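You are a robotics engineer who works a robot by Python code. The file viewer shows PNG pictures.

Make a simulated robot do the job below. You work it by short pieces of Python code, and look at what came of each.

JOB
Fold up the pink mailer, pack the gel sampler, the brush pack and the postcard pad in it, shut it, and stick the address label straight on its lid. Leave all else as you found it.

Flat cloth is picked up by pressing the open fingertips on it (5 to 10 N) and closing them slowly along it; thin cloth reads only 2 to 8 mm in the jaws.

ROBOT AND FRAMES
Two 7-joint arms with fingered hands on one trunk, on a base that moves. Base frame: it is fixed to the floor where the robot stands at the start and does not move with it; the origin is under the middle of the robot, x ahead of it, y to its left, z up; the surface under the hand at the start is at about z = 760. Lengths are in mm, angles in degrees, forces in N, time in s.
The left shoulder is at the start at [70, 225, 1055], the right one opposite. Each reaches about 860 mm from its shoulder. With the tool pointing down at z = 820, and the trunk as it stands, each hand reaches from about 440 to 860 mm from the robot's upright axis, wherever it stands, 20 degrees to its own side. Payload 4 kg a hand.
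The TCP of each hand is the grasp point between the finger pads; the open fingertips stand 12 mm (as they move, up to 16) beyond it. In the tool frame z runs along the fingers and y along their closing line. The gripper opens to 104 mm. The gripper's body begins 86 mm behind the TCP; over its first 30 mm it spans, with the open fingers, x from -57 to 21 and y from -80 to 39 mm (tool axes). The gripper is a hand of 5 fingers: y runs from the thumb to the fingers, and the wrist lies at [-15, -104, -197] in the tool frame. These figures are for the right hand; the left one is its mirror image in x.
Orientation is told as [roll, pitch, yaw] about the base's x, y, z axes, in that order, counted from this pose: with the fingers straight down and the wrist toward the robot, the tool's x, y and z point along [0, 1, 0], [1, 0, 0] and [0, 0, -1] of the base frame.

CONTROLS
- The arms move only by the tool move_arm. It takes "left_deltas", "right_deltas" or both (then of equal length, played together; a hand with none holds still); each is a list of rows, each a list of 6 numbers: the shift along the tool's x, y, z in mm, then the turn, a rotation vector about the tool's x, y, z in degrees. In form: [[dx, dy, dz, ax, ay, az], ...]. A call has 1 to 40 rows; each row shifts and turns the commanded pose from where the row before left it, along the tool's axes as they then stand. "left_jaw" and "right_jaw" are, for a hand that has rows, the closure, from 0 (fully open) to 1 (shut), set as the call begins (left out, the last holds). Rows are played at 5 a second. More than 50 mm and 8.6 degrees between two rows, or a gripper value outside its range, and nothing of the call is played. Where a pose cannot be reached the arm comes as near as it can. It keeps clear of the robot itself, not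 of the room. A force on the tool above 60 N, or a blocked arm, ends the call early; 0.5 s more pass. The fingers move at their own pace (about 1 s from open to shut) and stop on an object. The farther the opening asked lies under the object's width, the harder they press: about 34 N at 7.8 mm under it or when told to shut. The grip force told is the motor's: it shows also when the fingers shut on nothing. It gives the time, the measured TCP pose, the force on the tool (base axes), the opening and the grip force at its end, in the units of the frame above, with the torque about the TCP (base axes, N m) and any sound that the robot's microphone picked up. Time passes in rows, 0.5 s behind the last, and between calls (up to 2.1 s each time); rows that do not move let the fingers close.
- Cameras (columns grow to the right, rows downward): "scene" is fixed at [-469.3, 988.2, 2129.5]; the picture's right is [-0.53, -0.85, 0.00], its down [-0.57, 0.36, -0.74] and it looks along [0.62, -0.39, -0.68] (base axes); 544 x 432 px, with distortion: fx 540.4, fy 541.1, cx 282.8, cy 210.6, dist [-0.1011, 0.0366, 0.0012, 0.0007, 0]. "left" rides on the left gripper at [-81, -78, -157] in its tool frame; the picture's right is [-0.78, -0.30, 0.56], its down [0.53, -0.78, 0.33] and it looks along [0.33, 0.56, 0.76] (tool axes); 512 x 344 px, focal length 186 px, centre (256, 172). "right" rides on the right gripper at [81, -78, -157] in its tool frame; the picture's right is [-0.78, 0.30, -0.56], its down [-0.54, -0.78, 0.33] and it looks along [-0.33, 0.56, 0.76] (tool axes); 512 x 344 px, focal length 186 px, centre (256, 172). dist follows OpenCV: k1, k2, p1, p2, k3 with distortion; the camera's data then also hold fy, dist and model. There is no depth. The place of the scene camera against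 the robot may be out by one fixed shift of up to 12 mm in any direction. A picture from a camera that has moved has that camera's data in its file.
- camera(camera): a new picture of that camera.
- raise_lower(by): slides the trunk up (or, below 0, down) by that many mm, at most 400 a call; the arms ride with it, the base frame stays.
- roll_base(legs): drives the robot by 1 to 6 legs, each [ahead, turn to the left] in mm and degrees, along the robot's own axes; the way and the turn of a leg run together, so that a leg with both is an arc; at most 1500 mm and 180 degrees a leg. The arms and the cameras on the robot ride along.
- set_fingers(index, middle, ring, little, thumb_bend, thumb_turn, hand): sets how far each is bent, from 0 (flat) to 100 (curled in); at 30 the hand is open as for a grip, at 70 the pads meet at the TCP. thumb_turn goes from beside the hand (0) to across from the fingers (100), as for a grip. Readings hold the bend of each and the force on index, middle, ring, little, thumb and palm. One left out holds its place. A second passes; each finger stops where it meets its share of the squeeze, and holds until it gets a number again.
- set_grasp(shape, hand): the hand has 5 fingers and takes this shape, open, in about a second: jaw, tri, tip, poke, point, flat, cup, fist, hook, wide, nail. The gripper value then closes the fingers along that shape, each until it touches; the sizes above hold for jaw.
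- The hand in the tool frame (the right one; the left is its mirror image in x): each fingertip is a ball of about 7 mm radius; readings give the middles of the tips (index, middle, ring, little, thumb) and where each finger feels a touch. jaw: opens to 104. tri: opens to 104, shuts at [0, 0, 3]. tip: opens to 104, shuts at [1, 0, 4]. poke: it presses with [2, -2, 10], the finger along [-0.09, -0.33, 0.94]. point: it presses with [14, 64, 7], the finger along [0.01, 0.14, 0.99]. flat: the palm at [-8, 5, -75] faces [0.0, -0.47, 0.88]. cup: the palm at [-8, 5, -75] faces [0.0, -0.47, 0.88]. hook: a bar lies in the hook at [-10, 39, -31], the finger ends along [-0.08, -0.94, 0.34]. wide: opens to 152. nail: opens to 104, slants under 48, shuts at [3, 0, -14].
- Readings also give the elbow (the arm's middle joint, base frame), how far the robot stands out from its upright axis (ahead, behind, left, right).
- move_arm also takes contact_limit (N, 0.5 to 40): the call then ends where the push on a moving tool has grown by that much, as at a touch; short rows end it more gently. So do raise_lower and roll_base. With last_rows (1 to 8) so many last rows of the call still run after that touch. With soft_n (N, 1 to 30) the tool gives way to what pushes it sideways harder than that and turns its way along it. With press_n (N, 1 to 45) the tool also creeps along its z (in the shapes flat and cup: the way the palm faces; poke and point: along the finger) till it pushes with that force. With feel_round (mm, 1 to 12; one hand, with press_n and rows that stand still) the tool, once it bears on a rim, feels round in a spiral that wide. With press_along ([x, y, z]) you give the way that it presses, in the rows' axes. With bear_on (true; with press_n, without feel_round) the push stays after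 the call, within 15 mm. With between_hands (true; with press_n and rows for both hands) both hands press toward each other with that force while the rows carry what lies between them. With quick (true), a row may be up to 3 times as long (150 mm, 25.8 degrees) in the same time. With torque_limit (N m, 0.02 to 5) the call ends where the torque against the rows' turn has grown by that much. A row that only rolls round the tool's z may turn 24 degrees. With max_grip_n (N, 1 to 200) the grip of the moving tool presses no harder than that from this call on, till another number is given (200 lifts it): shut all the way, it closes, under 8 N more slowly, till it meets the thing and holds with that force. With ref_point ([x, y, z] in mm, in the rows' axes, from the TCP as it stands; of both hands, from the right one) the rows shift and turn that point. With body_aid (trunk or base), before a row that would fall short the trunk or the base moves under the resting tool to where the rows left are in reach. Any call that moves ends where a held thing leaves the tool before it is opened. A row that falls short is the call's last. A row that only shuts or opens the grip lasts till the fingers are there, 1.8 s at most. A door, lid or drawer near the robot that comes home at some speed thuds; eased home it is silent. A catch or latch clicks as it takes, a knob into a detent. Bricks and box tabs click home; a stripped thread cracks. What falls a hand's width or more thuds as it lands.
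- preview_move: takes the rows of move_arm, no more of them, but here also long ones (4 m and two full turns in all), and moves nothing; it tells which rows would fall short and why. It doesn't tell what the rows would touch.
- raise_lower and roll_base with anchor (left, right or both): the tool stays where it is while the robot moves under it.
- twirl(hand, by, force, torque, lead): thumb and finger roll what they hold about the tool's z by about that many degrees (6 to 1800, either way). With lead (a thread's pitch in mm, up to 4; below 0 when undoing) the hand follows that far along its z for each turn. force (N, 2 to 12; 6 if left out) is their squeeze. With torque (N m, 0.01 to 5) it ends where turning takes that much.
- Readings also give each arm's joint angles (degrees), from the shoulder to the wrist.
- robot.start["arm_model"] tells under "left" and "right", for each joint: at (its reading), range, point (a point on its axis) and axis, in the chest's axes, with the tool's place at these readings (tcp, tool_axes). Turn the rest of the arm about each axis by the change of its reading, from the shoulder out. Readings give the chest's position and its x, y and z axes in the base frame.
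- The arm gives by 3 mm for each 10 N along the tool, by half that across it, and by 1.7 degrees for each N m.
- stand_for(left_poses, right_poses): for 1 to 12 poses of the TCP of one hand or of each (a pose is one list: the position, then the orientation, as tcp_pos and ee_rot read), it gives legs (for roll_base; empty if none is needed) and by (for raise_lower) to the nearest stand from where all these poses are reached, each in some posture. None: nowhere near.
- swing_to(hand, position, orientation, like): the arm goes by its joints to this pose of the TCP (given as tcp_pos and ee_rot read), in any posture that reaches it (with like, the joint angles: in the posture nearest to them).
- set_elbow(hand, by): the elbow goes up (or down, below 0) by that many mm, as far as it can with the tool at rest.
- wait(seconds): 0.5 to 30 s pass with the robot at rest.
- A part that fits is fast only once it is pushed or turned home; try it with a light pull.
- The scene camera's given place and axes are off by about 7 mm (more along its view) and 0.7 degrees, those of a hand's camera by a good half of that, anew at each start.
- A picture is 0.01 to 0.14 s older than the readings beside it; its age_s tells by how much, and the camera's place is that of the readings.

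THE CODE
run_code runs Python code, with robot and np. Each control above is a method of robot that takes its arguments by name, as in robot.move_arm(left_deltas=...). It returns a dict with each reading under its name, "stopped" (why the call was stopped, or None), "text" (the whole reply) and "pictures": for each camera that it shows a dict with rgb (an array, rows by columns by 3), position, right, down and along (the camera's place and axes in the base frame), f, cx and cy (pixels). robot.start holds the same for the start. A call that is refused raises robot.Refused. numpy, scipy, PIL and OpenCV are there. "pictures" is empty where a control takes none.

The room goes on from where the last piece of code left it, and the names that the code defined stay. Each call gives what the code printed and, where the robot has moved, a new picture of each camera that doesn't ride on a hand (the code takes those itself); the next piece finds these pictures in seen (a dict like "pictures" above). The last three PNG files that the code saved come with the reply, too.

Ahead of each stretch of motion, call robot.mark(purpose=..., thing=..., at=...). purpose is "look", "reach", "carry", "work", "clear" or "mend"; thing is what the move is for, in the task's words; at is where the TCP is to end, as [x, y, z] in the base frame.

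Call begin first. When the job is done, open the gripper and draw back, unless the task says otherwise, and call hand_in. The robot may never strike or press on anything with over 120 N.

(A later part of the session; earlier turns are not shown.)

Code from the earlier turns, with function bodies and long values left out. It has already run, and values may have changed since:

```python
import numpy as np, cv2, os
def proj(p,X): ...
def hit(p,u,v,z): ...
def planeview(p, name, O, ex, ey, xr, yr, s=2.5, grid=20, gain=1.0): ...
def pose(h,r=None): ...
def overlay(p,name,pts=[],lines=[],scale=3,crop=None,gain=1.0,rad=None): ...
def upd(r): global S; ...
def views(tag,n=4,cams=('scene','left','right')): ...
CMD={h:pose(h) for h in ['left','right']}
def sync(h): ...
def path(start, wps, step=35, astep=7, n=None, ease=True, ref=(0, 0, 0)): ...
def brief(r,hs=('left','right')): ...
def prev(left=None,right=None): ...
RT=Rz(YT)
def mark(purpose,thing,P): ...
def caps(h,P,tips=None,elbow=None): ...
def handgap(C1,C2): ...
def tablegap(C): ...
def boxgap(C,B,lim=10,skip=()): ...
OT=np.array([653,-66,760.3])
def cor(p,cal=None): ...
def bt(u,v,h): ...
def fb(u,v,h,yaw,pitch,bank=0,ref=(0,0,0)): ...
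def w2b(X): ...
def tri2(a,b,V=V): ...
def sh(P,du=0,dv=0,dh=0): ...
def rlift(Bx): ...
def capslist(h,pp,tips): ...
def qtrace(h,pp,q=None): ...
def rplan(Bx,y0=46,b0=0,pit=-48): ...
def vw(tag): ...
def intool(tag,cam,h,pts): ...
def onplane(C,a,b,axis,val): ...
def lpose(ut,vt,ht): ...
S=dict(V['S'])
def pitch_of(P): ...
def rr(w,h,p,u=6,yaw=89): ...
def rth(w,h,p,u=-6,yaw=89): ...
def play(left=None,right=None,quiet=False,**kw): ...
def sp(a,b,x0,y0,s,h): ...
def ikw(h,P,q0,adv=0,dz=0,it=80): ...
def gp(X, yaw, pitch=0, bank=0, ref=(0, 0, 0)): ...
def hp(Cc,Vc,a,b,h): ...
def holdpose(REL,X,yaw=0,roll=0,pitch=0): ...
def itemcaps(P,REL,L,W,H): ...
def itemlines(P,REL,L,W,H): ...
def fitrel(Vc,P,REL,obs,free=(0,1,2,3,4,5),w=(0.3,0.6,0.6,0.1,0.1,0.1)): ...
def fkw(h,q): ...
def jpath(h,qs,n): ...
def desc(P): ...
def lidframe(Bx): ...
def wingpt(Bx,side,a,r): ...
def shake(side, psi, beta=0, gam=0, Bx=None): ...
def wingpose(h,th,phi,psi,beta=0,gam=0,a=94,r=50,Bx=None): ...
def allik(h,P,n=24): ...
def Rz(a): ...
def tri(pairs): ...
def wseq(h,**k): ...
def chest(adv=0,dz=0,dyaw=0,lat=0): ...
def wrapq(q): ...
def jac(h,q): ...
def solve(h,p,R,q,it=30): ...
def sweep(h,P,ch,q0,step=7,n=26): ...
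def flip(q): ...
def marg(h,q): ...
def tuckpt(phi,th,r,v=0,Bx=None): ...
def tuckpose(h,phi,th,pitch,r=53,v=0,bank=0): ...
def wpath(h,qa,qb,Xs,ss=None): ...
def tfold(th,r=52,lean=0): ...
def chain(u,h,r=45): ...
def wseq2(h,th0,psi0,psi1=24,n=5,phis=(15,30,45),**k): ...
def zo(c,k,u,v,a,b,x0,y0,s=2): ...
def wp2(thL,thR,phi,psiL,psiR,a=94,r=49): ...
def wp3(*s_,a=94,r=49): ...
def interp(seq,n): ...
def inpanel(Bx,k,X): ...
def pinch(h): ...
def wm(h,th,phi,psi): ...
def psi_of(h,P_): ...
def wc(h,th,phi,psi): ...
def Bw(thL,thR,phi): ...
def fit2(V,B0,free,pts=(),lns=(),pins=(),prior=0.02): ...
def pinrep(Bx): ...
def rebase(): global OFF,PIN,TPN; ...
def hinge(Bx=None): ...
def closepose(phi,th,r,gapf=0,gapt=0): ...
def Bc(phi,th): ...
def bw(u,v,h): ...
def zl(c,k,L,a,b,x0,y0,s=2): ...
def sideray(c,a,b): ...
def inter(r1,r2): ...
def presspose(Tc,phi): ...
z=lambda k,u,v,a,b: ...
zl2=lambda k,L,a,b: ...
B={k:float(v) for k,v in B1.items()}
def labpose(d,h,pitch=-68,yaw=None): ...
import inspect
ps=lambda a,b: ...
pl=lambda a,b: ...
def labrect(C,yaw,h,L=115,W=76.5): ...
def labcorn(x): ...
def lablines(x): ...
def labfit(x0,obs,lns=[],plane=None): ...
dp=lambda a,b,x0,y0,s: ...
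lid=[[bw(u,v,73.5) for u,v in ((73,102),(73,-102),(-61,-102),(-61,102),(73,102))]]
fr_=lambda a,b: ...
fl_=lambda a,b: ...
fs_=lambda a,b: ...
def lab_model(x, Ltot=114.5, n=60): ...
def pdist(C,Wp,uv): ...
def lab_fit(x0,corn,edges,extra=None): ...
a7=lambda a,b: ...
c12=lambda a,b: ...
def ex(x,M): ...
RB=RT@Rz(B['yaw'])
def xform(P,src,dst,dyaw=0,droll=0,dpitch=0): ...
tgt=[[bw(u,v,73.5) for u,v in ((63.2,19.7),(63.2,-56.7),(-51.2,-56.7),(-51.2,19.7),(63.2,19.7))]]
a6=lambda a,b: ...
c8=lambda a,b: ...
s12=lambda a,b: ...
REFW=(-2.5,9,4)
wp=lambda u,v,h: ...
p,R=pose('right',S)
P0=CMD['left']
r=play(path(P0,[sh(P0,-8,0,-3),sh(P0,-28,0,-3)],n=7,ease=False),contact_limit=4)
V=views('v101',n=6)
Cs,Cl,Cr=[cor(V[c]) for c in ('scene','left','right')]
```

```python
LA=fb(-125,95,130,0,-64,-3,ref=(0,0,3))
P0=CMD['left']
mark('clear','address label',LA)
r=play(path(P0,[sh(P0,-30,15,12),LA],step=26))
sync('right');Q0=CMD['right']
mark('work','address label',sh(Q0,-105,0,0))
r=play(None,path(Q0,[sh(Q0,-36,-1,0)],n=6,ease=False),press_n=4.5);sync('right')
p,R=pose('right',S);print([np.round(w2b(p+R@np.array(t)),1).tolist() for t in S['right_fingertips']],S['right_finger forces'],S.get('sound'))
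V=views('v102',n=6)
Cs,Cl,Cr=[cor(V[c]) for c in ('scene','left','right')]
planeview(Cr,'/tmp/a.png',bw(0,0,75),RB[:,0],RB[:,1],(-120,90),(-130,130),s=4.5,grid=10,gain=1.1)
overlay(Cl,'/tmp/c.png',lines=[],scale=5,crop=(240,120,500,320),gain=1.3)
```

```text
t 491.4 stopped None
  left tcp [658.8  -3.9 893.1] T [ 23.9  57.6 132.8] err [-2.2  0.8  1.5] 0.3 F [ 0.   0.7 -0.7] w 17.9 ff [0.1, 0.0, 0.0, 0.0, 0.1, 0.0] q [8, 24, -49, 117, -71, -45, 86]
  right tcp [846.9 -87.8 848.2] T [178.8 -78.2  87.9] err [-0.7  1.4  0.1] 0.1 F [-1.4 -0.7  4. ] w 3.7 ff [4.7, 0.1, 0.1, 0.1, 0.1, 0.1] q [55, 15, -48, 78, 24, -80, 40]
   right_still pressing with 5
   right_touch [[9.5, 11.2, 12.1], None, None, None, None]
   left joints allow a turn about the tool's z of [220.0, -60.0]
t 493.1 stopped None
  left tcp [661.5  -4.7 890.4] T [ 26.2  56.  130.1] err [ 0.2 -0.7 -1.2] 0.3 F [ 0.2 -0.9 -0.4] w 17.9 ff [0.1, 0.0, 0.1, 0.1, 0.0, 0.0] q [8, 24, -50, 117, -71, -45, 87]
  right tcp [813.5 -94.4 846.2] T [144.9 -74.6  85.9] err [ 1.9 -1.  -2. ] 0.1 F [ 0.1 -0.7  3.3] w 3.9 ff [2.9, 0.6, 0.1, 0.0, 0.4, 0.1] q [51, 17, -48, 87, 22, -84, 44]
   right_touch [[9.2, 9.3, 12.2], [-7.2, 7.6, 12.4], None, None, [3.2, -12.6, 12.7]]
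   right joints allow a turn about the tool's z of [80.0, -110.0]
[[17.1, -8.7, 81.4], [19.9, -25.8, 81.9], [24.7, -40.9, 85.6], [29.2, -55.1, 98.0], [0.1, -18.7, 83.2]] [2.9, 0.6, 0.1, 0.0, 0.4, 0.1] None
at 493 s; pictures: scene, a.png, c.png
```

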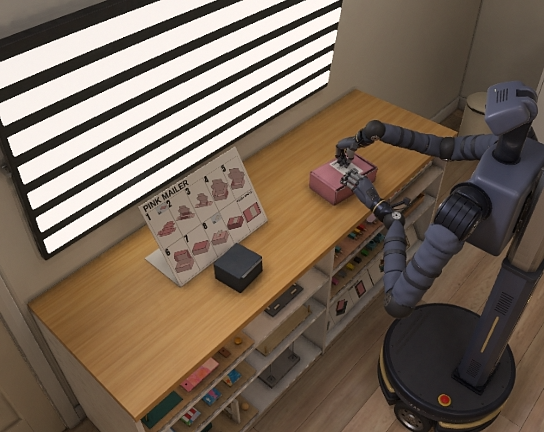

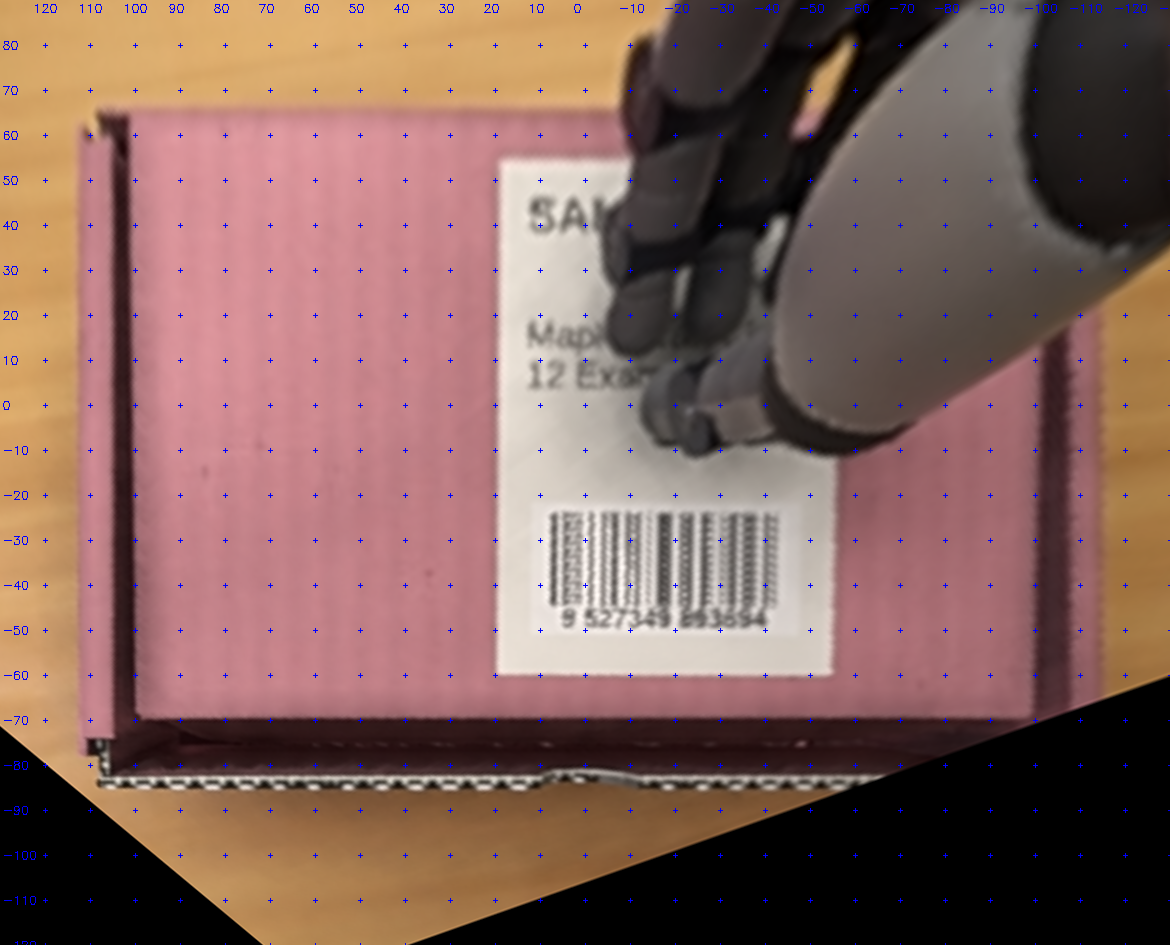

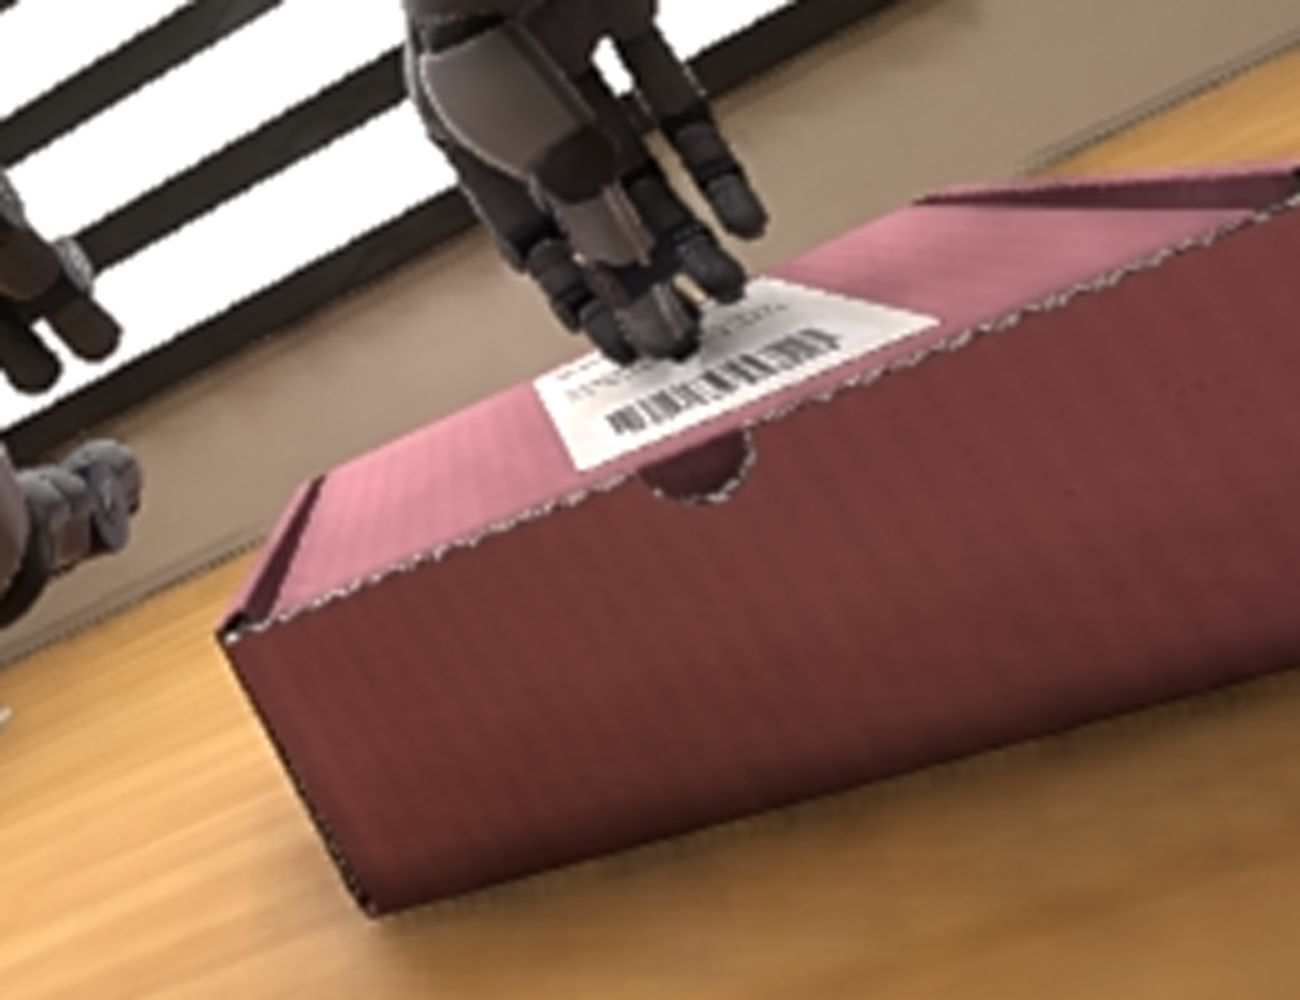

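```python
Q0=CMD['right'];b0=w2b(Q0[0]+Q0[1]@np.array(REFW));print(np.round(b0,1))
pts=[(-49,-19),(-50,2),(0,2.5),(46,2),(47,-19),(46,-40),(0,-40.5),(-49,-40)]
W=[sh(Q0,u-b0[0],v-b0[1],0) for u,v in pts]
Rw=path(Q0,W,step=13.5)
Lc_=caps('left',pose('left',S),elbow=S['left_elbow'])
print(len(Rw),min(handgap(Lc_,caps('right',P)) for P in Rw))
print([np.round(w2b(P[0]+P[1]@np.array(REFW))[:2]).tolist() for P in Rw])
prev(None,Rw)
```

```text
[ 19.3 -17.4  81.9]
28 (np.float64(39.0), 'palm', 'cam')
[[11.0, -19.0], [-3.0, -20.0], [-19.0, -21.0], [-31.0, -21.0], [-41.0, -20.0], [-47.0, -19.0], [-50.0, -13.0], [-50.0, 1.0], [-46.0, 4.0], [-33.0, 4.0], [-18.0, 3.0], [-3.0, 3.0], [11.0, 3.0], [26.0, 2.0], [39.0, 2.0], [46.0, 2.0], [47.0, -9.0], [47.0, -23.0], [46.0, -37.0], [44.0, -42.0], [33.0, -42.0], [17.0, -41.0], [2.0, -41.0], [-10.0, -40.0], [-22.0, -40.0], [-34.0, -40.0], [-44.0, -40.0], [-49.0, -40.0]]
preview 28 rows: every row is in reach
right fingertips at the last pose, as now bent (base frame): [[755.0, -119.0, 840.0], [760.0, -135.0, 840.0], [766.0, -150.0, 844.0], [773.0, -163.0, 856.0], [739.0, -131.0, 841.0]]
at 493 s; pictures: scene
```

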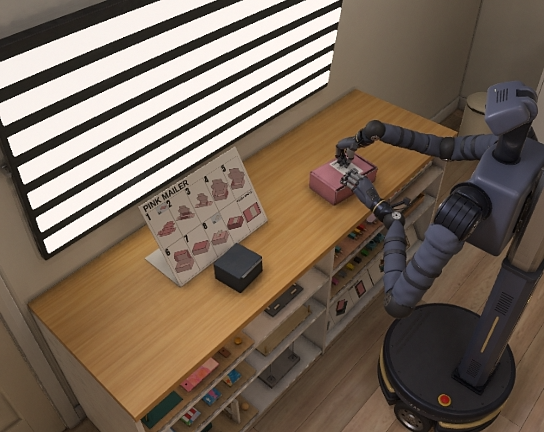

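```python
mark('work','address label',Rw[-1])
r=play(None,Rw,press_n=5);sync('right')
p,R=pose('right',S);print([np.round(w2b(p+R@np.array(t)),1).tolist() for t in S['right_fingertips']],S['right_finger forces'],S.get('sound'))
V=views('v103',n=6)
Cs,Cl,Cr=[cor(V[c]) for c in ('scene','left','right')]
planeview(Cr,'/tmp/a.png',bw(0,0,74),RB[:,0],RB[:,1],(-120,90),(-130,130),s=4.5,grid=10,gain=1.1)
overlay(Cl,'/tmp/c.png',lines=[],scale=5,crop=(240,120,512,320),gain=1.3)
```

```text
t 499.2 stopped None
  left tcp [661.7  -4.6 890.2] T [ 26.5  56.1 129.9] err [ 0.4 -0.7 -1.4] 0.3 F [0.1 0.7 0. ] w 17.9 ff [0.1, 0.0, 0.0, 0.1, 0.1, 0.0] q [8, 24, -50, 117, -71, -45, 87]
  right tcp [ 748.5 -126.4  839.5] T [ 73.4 -85.9  79.2] err [-0.6  0.5 -6.7] 0.2 F [ 1.3 -0.2  1.4] w 5.6 ff [2.1, 0.2, 0.0, 0.0, 0.0, 0.0] q [42, 22, -46, 105, 20, -92, 47]
   right_touch [[7.9, 6.3, 7.1], None, None, None, None]
   right joints allow a turn about the tool's z of [40.0, -210.0]
[[-49.7, -31.3, 75.1], [-47.9, -48.1, 75.3], [-44.3, -63.1, 78.9], [-39.8, -77.3, 91.3], [-70.7, -40.4, 76.6]] [2.1, 0.2, 0.0, 0.0, 0.0, 0.0] None
at 499 s; pictures: scene, a.png, c.png
```

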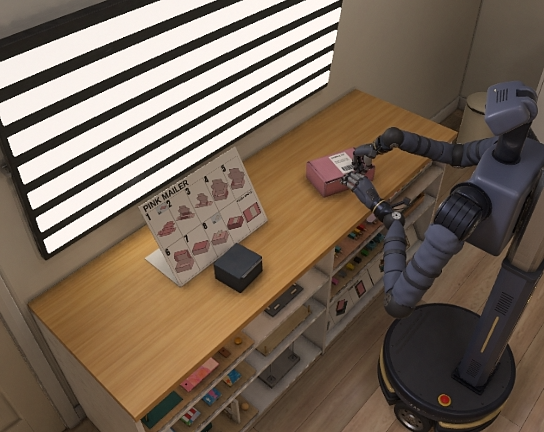

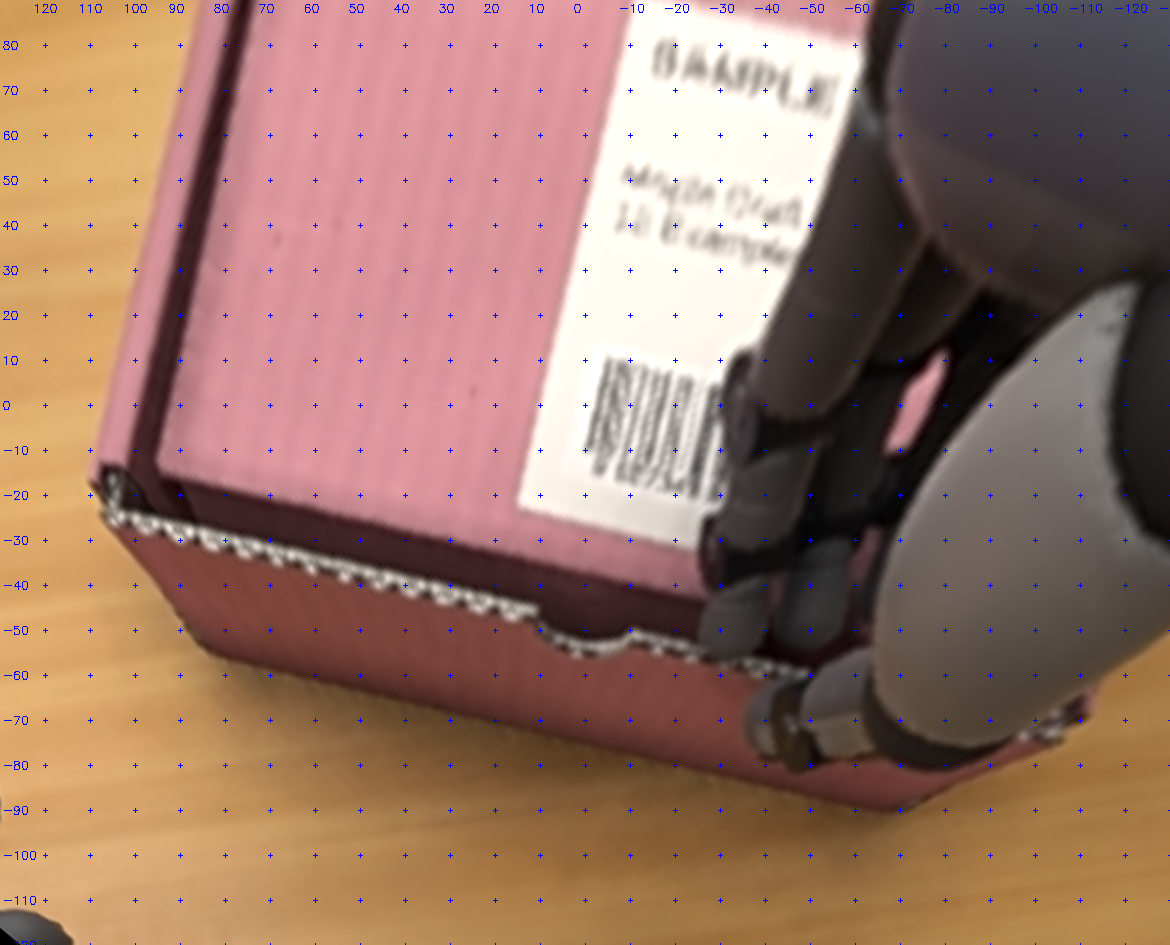

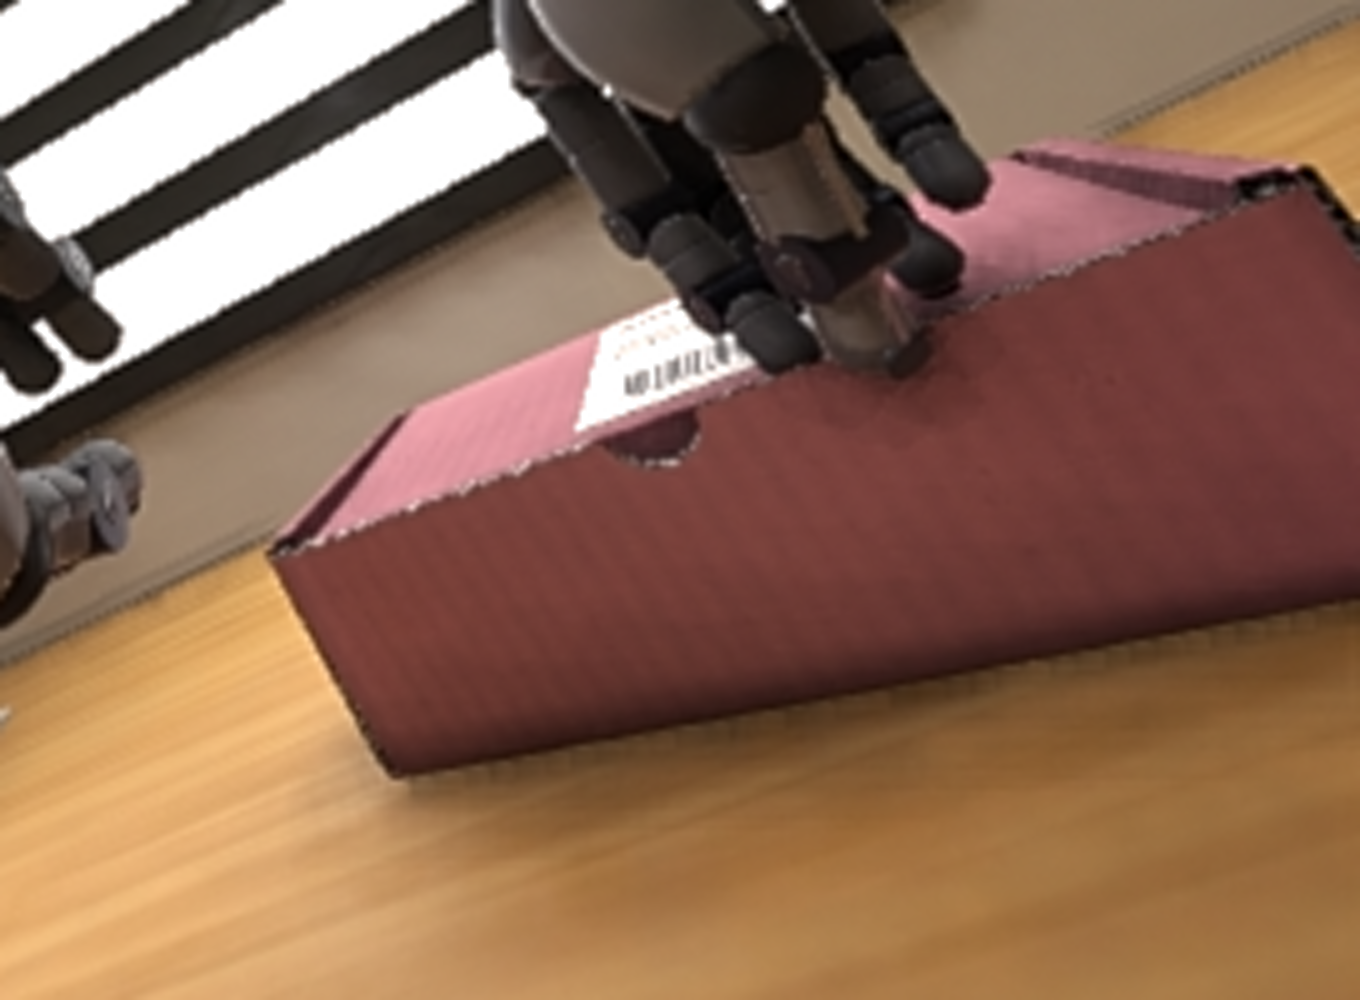

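```python
Q0=CMD['right'];QU=sh(Q0,25,-10,50)
mark('clear','address label',QU)
r=play(None,path(Q0,[sh(Q0,0,0,14),QU],n=8))
V=views('v104',n=8)
Cs,Cl,Cr=[cor(V[c]) for c in ('scene','left','right')]
planeview(Cr,'/tmp/a.png',bw(0,0,73),RB[:,0],RB[:,1],(-100,140),(-150,130),s=4.2,grid=10,gain=1.0)
overlay(Cl,'/tmp/c.png',lines=[],scale=5,crop=(240,120,512,320),gain=1.3)
overlay(Cs,'/tmp/b.png',lines=[],scale=12,crop=(298,138,385,210))
```

```text
t 501.3 stopped None
  left tcp [661.7  -4.6 890.2] T [ 26.5  56.1 129.9] err [ 0.4 -0.7 -1.4] 0.3 F [-0.6 -0.7  0.9] w 17.9 ff [0.1, 0.0, 0.1, 0.1, 0.0, 0.1] q [8, 24, -50, 117, -71, -45, 87]
  right tcp [ 773.  -134.3  890.7] T [  94.4 -100.7  130.4] err [-2.1 -1.1  1.2] 0.1 F [0.8 0.8 0.4] w 3.7 ff [0.1, 0.0, 0.1, 0.1, 0.1, 0.1] q [48, 22, -42, 102, 24, -96, 43]
   right joints allow a turn about the tool's z of [40.0, -160.0]
at 501 s; pictures: scene, a.png, c.png, b.png
```

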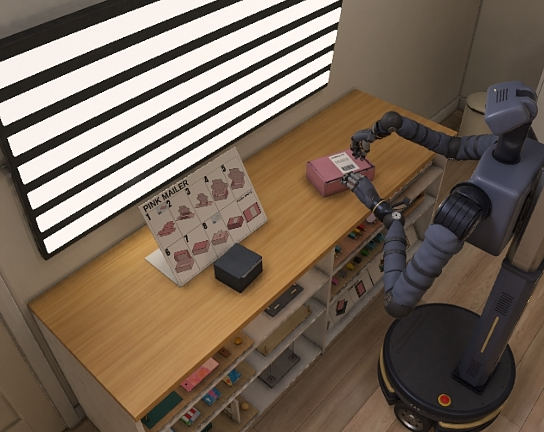

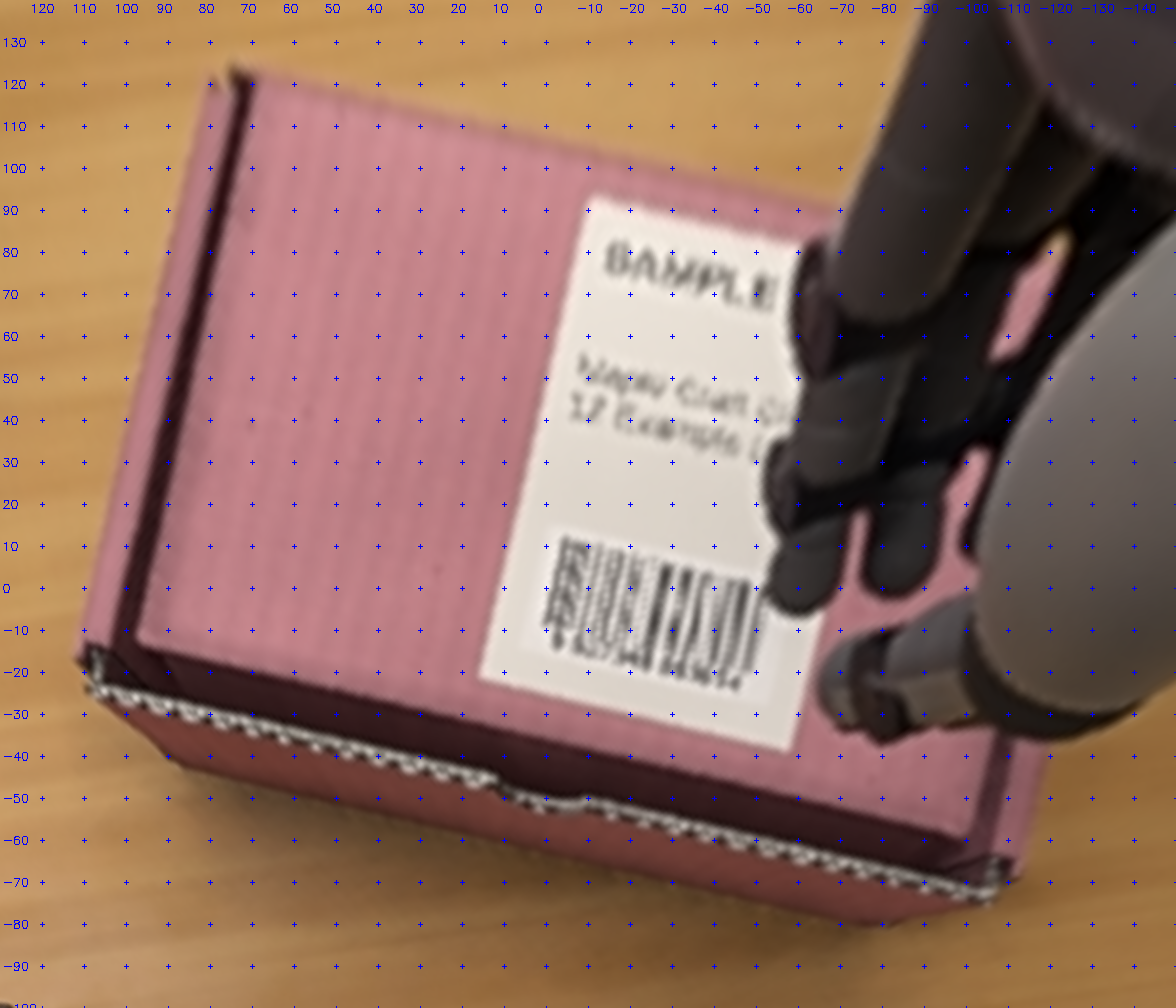

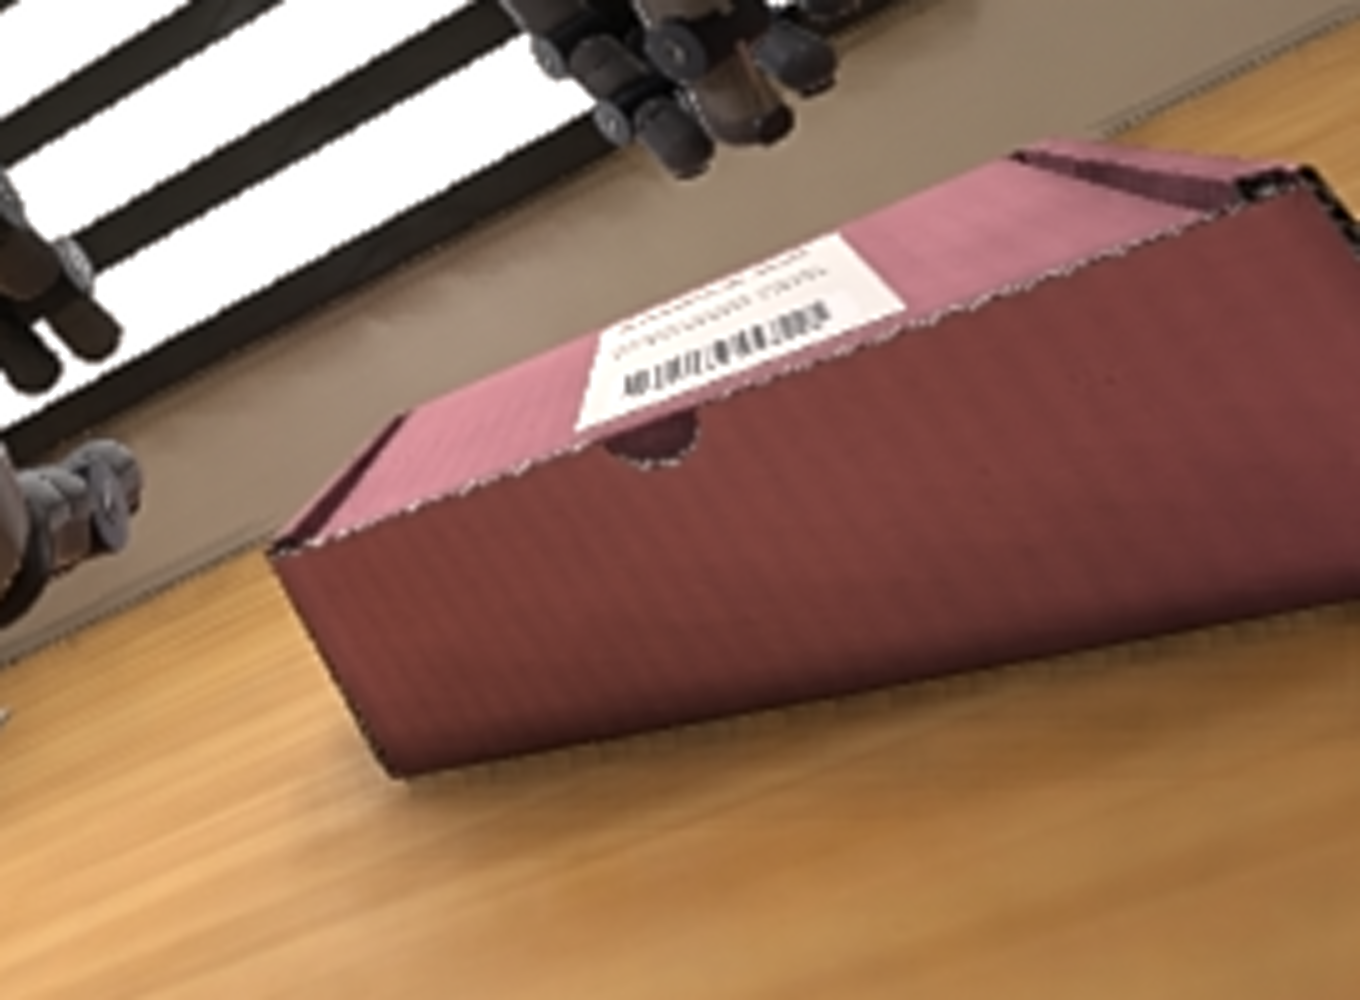

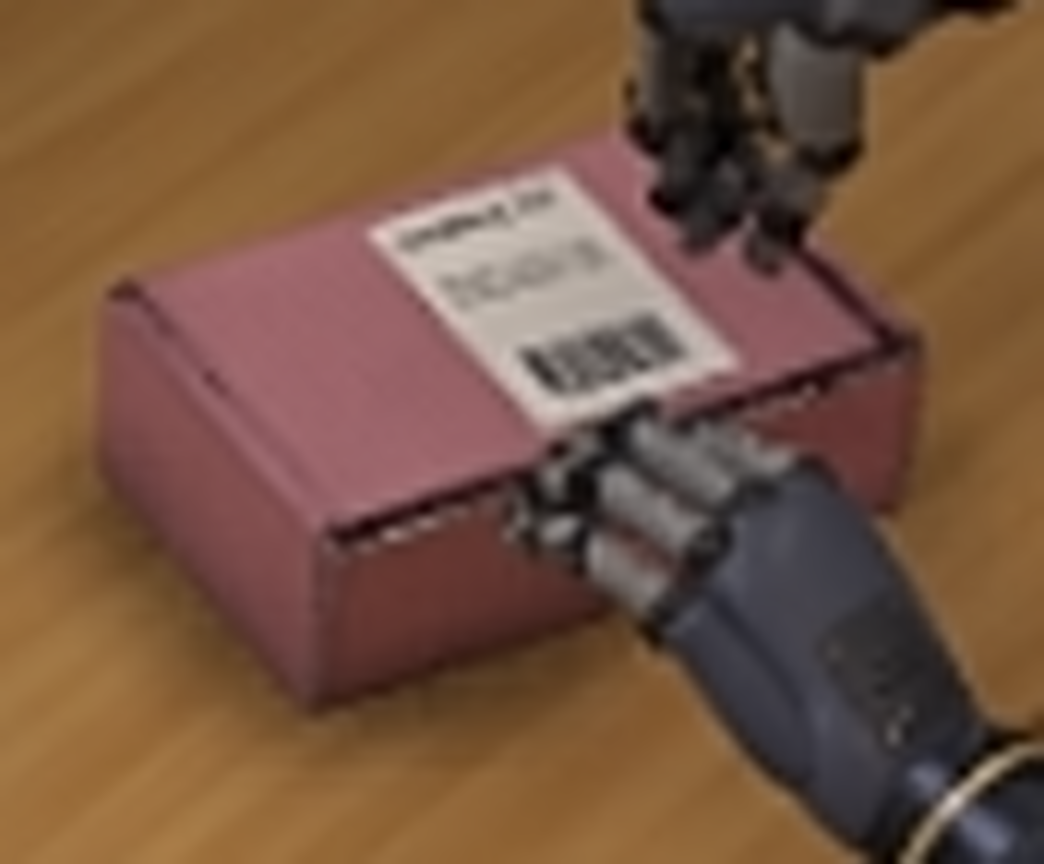

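```python
pv=lambda a,b:proj(Cr,bw(140-b/4.2,130-a/4.2,73))
l5=lambda a,b:dp(a,b,240,120,5);s12b=lambda a,b:dp(a,b,298,138,12)
T_={}
for n,ob in (('lab fl',[(Cr,pv(590,194)),(Cl,l5(604,330)),(Cs,s12b(365,230))]),
             ('lab nl',[(Cr,pv(480,677)),(Cl,l5(575,431)),(Cs,s12b(543,432))]),
             ('lab nr',[(Cr,pv(789,752)),(Cl,l5(908,305)),(Cs,s12b(745,365))]),
             ('lab fr',[(Cl,l5(838,233)),(Cs,s12b(563,165))]),
             ('lid bl',[(Cr,pv(253,72)),(Cl,l5(410,410))]),
             ('frontwall L',[(Cr,pv(93,690)),(Cl,l5(275,555))]),
             ('frontwall R',[(Cr,pv(995,897)),(Cl,l5(1303,188))]),
             ('foot FL',[(Cr,pv(185,768)),(Cl,l5(395,780)),(Cs,s12b(312,716))])):
    X,e=tri(ob);T_[n]=w2b(X);print(n,np.round(T_[n],1),np.round(e,1))
d=np.array(T_['lab fl'])-np.array(T_['lab nl']);print('label long',np.linalg.norm(d).round(1),np.degrees(np.arctan2(d[1],d[0])).round(1),'slope',np.degrees(np.arcsin(d[2]/np.linalg.norm(d))).round(1))
d=np.array(T_['lab nl'])-np.array(T_['lab nr']);print('label short',np.linalg.norm(d).round(1),(-np.degrees(np.arctan2(d[0],d[1]))).round(1))
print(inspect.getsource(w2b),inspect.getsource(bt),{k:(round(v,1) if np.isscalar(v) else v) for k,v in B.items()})
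```

```text
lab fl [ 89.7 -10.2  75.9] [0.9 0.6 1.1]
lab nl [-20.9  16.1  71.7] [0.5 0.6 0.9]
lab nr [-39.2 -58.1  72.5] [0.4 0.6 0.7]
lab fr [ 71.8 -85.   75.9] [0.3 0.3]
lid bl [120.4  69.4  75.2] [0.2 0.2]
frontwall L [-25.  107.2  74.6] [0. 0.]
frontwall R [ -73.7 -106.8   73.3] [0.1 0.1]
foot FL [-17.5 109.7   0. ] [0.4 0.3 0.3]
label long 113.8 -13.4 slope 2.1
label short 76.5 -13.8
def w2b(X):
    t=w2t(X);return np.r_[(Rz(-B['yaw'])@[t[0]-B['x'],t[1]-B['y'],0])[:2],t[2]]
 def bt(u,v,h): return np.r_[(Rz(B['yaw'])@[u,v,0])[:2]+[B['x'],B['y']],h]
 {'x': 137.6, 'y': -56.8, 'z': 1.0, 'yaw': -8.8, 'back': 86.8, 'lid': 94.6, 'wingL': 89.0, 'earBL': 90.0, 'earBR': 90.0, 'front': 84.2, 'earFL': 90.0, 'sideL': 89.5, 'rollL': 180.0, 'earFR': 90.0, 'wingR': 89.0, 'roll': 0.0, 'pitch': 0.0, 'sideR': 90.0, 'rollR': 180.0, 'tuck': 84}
at 501 s; pictures: none, as the robot has not moved
```

```python
o=bt(24.2,-14.9,0);B['x'],B['y'],B['yaw']=float(o[0]),float(o[1]),-22.2;B['lid']=96.5;RB=RT@Rz(B['yaw'])
hl=lambda u:73.9+0.036*(u-6)
TH=np.array(S['left_fingertips'][4])
lp=lambda u,v,h:fb(u,v,h,0,-55,0,ref=TH)
LH=lp(-28,68,hl(-28)+7.5)
print(boxgap(caps('left',LH),B),tablegap(caps('left',LH)))
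YW=14
wp=lambda u,v,h:fb(u,v,h,YW,-2,0,ref=REFW)
st=[(55,4),(55,-16),(53,-36),(10,-36),(-41,-36)]
Wst=[wp(u,v,hl(u)+7.5) for u,v in st]
print([handgap(caps('left',LH),caps('right',P)) for P in Wst])
Ll=path(CMD['left'],[lp(-45,72,108),lp(-28,68,90)],n=9)
Lr=path(CMD['right'],[wp(45,-2,112),wp(55,4,92)],n=9)
print(min(handgap(caps('left',a),caps('right',b)) for a,b in zip(Ll,Lr)),[boxgap(caps('left',a),B) for a in Ll[-4:]])
prev(Ll+[LH]*14,Lr+path(Lr[-1],Wst,n=14))
overlay(Cr,'/tmp/a.png',lines=[[bw(u,v,hl(u)) for u,v in ((73,102),(73,-102),(-61,-102),(-61,102),(73,102))],[bw(u,v,hl(u)) for u,v in st]],pts=[bw(-28,68,hl(-28))],scale=2.6)
```

```text
lid/thumb:3.5 (np.float64(70.8), 'flange')
[(np.float64(50.1), 'f0', 'thenar'), (np.float64(66.3), 'palm', 'cam'), (np.float64(70.5), 'palm', 'cam'), (np.float64(71.8), 'f0p', 'thenar'), (np.float64(61.6), 'f0p', 'palm')]
(np.float64(49.8), 'f0', 'thenar') ['', '', '', '']
preview 23 rows: every row is in reach
left fingertips at the last pose, as now bent (base frame): [[824.0, -30.0, 865.0], [826.0, -13.0, 866.0], [826.0, 3.0, 871.0], [819.0, 19.0, 879.0], [805.0, -20.0, 840.0]]
right fingertips at the last pose, as now bent (base frame): [[783.0, -115.0, 841.0], [785.0, -132.0, 841.0], [788.0, -148.0, 845.0], [792.0, -163.0, 857.0], [763.0, -125.0, 842.0]]
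at 501 s; pictures: scene, a.png
```

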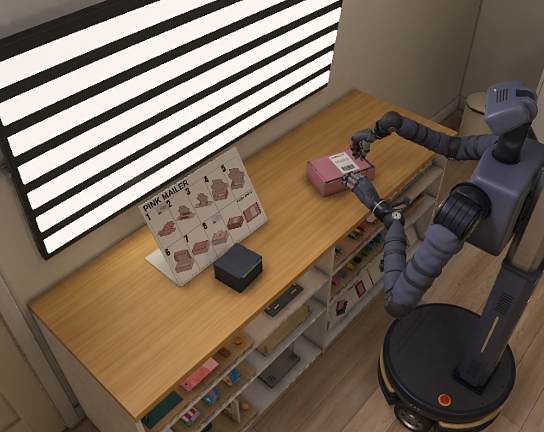

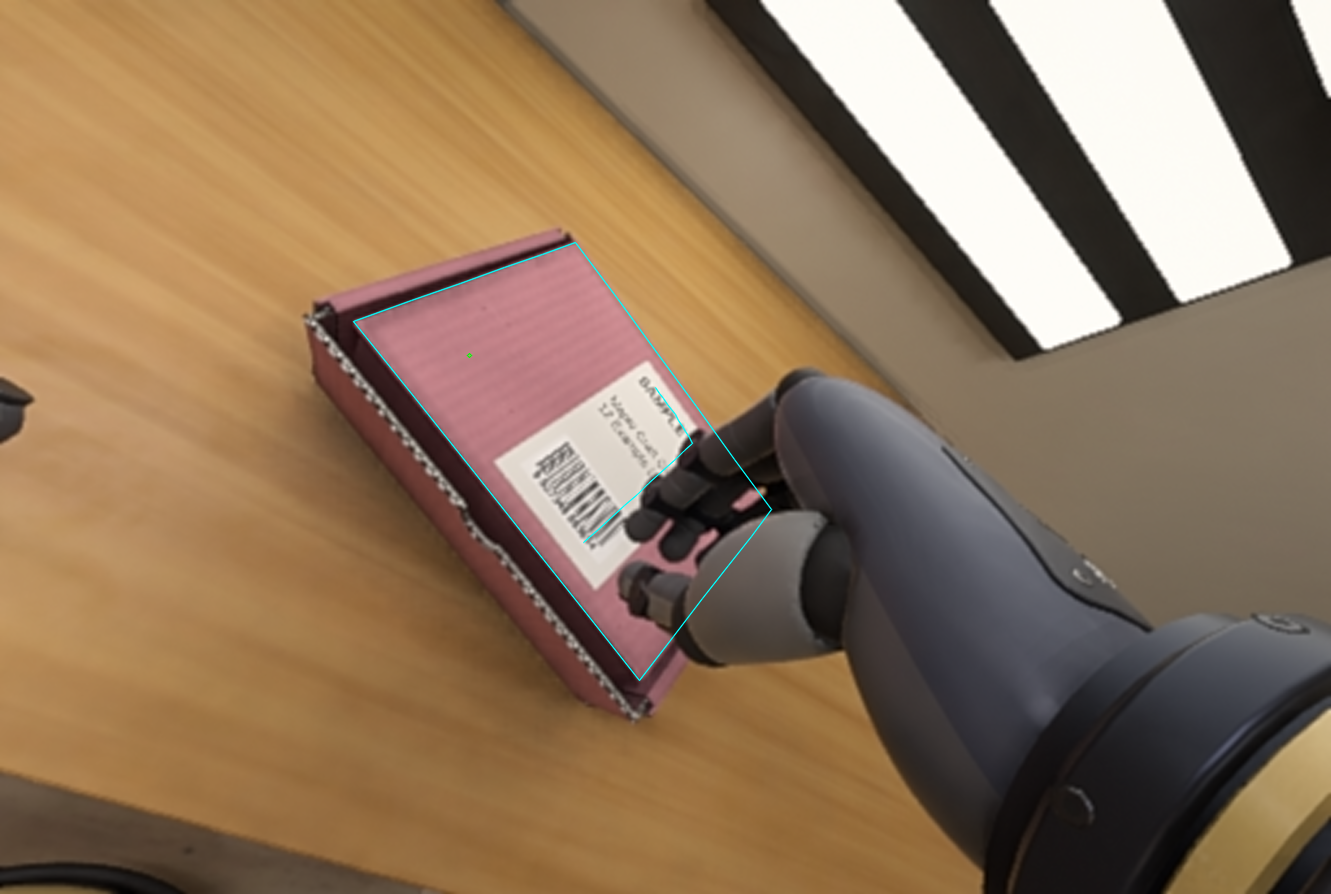

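```python
Ll=path(CMD['left'],[lp(-45,72,106),lp(-28,68,87)],n=10)
Lr=path(CMD['right'],[wp(45,-2,110),wp(55,4,89)],n=10)
mark('reach','address label',Wst[0])
r=play(Ll,Lr)
mark('work','pink mailer',LH)
dn=(CMD['left'][1].T@np.array([0,0,-1.])).round(3).tolist()
r=upd(robot.move_arm(left_deltas=[[0]*6]*6,press_n=8,press_along=dn,bear_on=True));brief(r);sync('left')
p,R=pose('left',S);print(np.round(w2b(p+R@np.array(S['left_fingertips'][4])),1),S['left_finger forces'])
p,R=pose('right',S);print([np.round(w2b(p+R@np.array(t)),1).tolist() for t in S['right_fingertips']])
V=views('v105',n=4,cams=('right','left'))
Cr=cor(V['right']);Cl=cor(V['left'])
overlay(Cr,'/tmp/a.png',lines=[[bw(u,v,hl(u)) for u,v in ((73,102),(73,-102),(-61,-102),(-61,102),(73,102))]],scale=2.4)
overlay(Cl,'/tmp/c.png',lines=[],scale=5,crop=(200,120,472,320),gain=1.3)
```

```text
t 504.0 stopped None
  left tcp [806.7 -22.7 854.1] T [159.6  -4.1  93.8] err [-0.7 -0.7  0. ] 0.2 F [-0.4  0.2  0. ] w 17.9 ff [0.0, 0.0, 0.1, 0.0, 0.1, 0.1] q [30, 17, -51, 89, -48, -25, 80]
  right tcp [873.2 -91.5 854.2] T [202.8 -89.5  93.9] err [-0.2 -0.9  1.2] 0.2 F [-0.6 -0.2  0. ] w 3.7 ff [0.0, 0.0, 0.1, 0.0, 0.0, 0.0] q [55, 11, -44, 72, 16, -81, 45]
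   left joints allow a turn about the tool's z of [310.0, -50.0]
   right joints allow a turn about the tool's z of [70.0, -90.0]
t 505.7 stopped None
  left tcp [806.8 -22.4 843.3] T [159.8  -3.8  83. ] err [ -0.5  -0.4 -10.8] 0.3 F [0.8 1.2 8.3] w 13.3 ff [0.1, 0.0, 0.0, 0.0, 7.7, 0.0] q [29, 16, -49, 87, -52, -23, 82]
  right tcp [871.3 -92.8 854.7] T [200.6 -90.2  94.4] err [-2.4 -1.6  1.7] 0.1 F [ 0.7 -0.8 -0.1] w 3.7 ff [0.1, 0.0, 0.1, 0.1, 0.1, 0.1] q [55, 11, -44, 72, 16, -81, 45]
   left_mean force [-0.47, 0.6, 2.57]
   left_still pressing with 8
   left_touch [None, None, None, None, [-0.4, -9.8, 4.3]]
   right_mean force [-0.14, 0.08, 0.13]
   left joints allow a turn about the tool's z of [310.0, -50.0]
[-26.8  68.5  80.2] [0.1, 0.0, 0.0, 0.0, 7.7, 0.0]
[[52.9, 9.9, 90.7], [55.8, -6.7, 90.8], [60.4, -21.5, 94.3], [65.5, -35.5, 106.7], [33.7, -0.3, 91.2]]
at 506 s; pictures: scene, a.png, c.png
```

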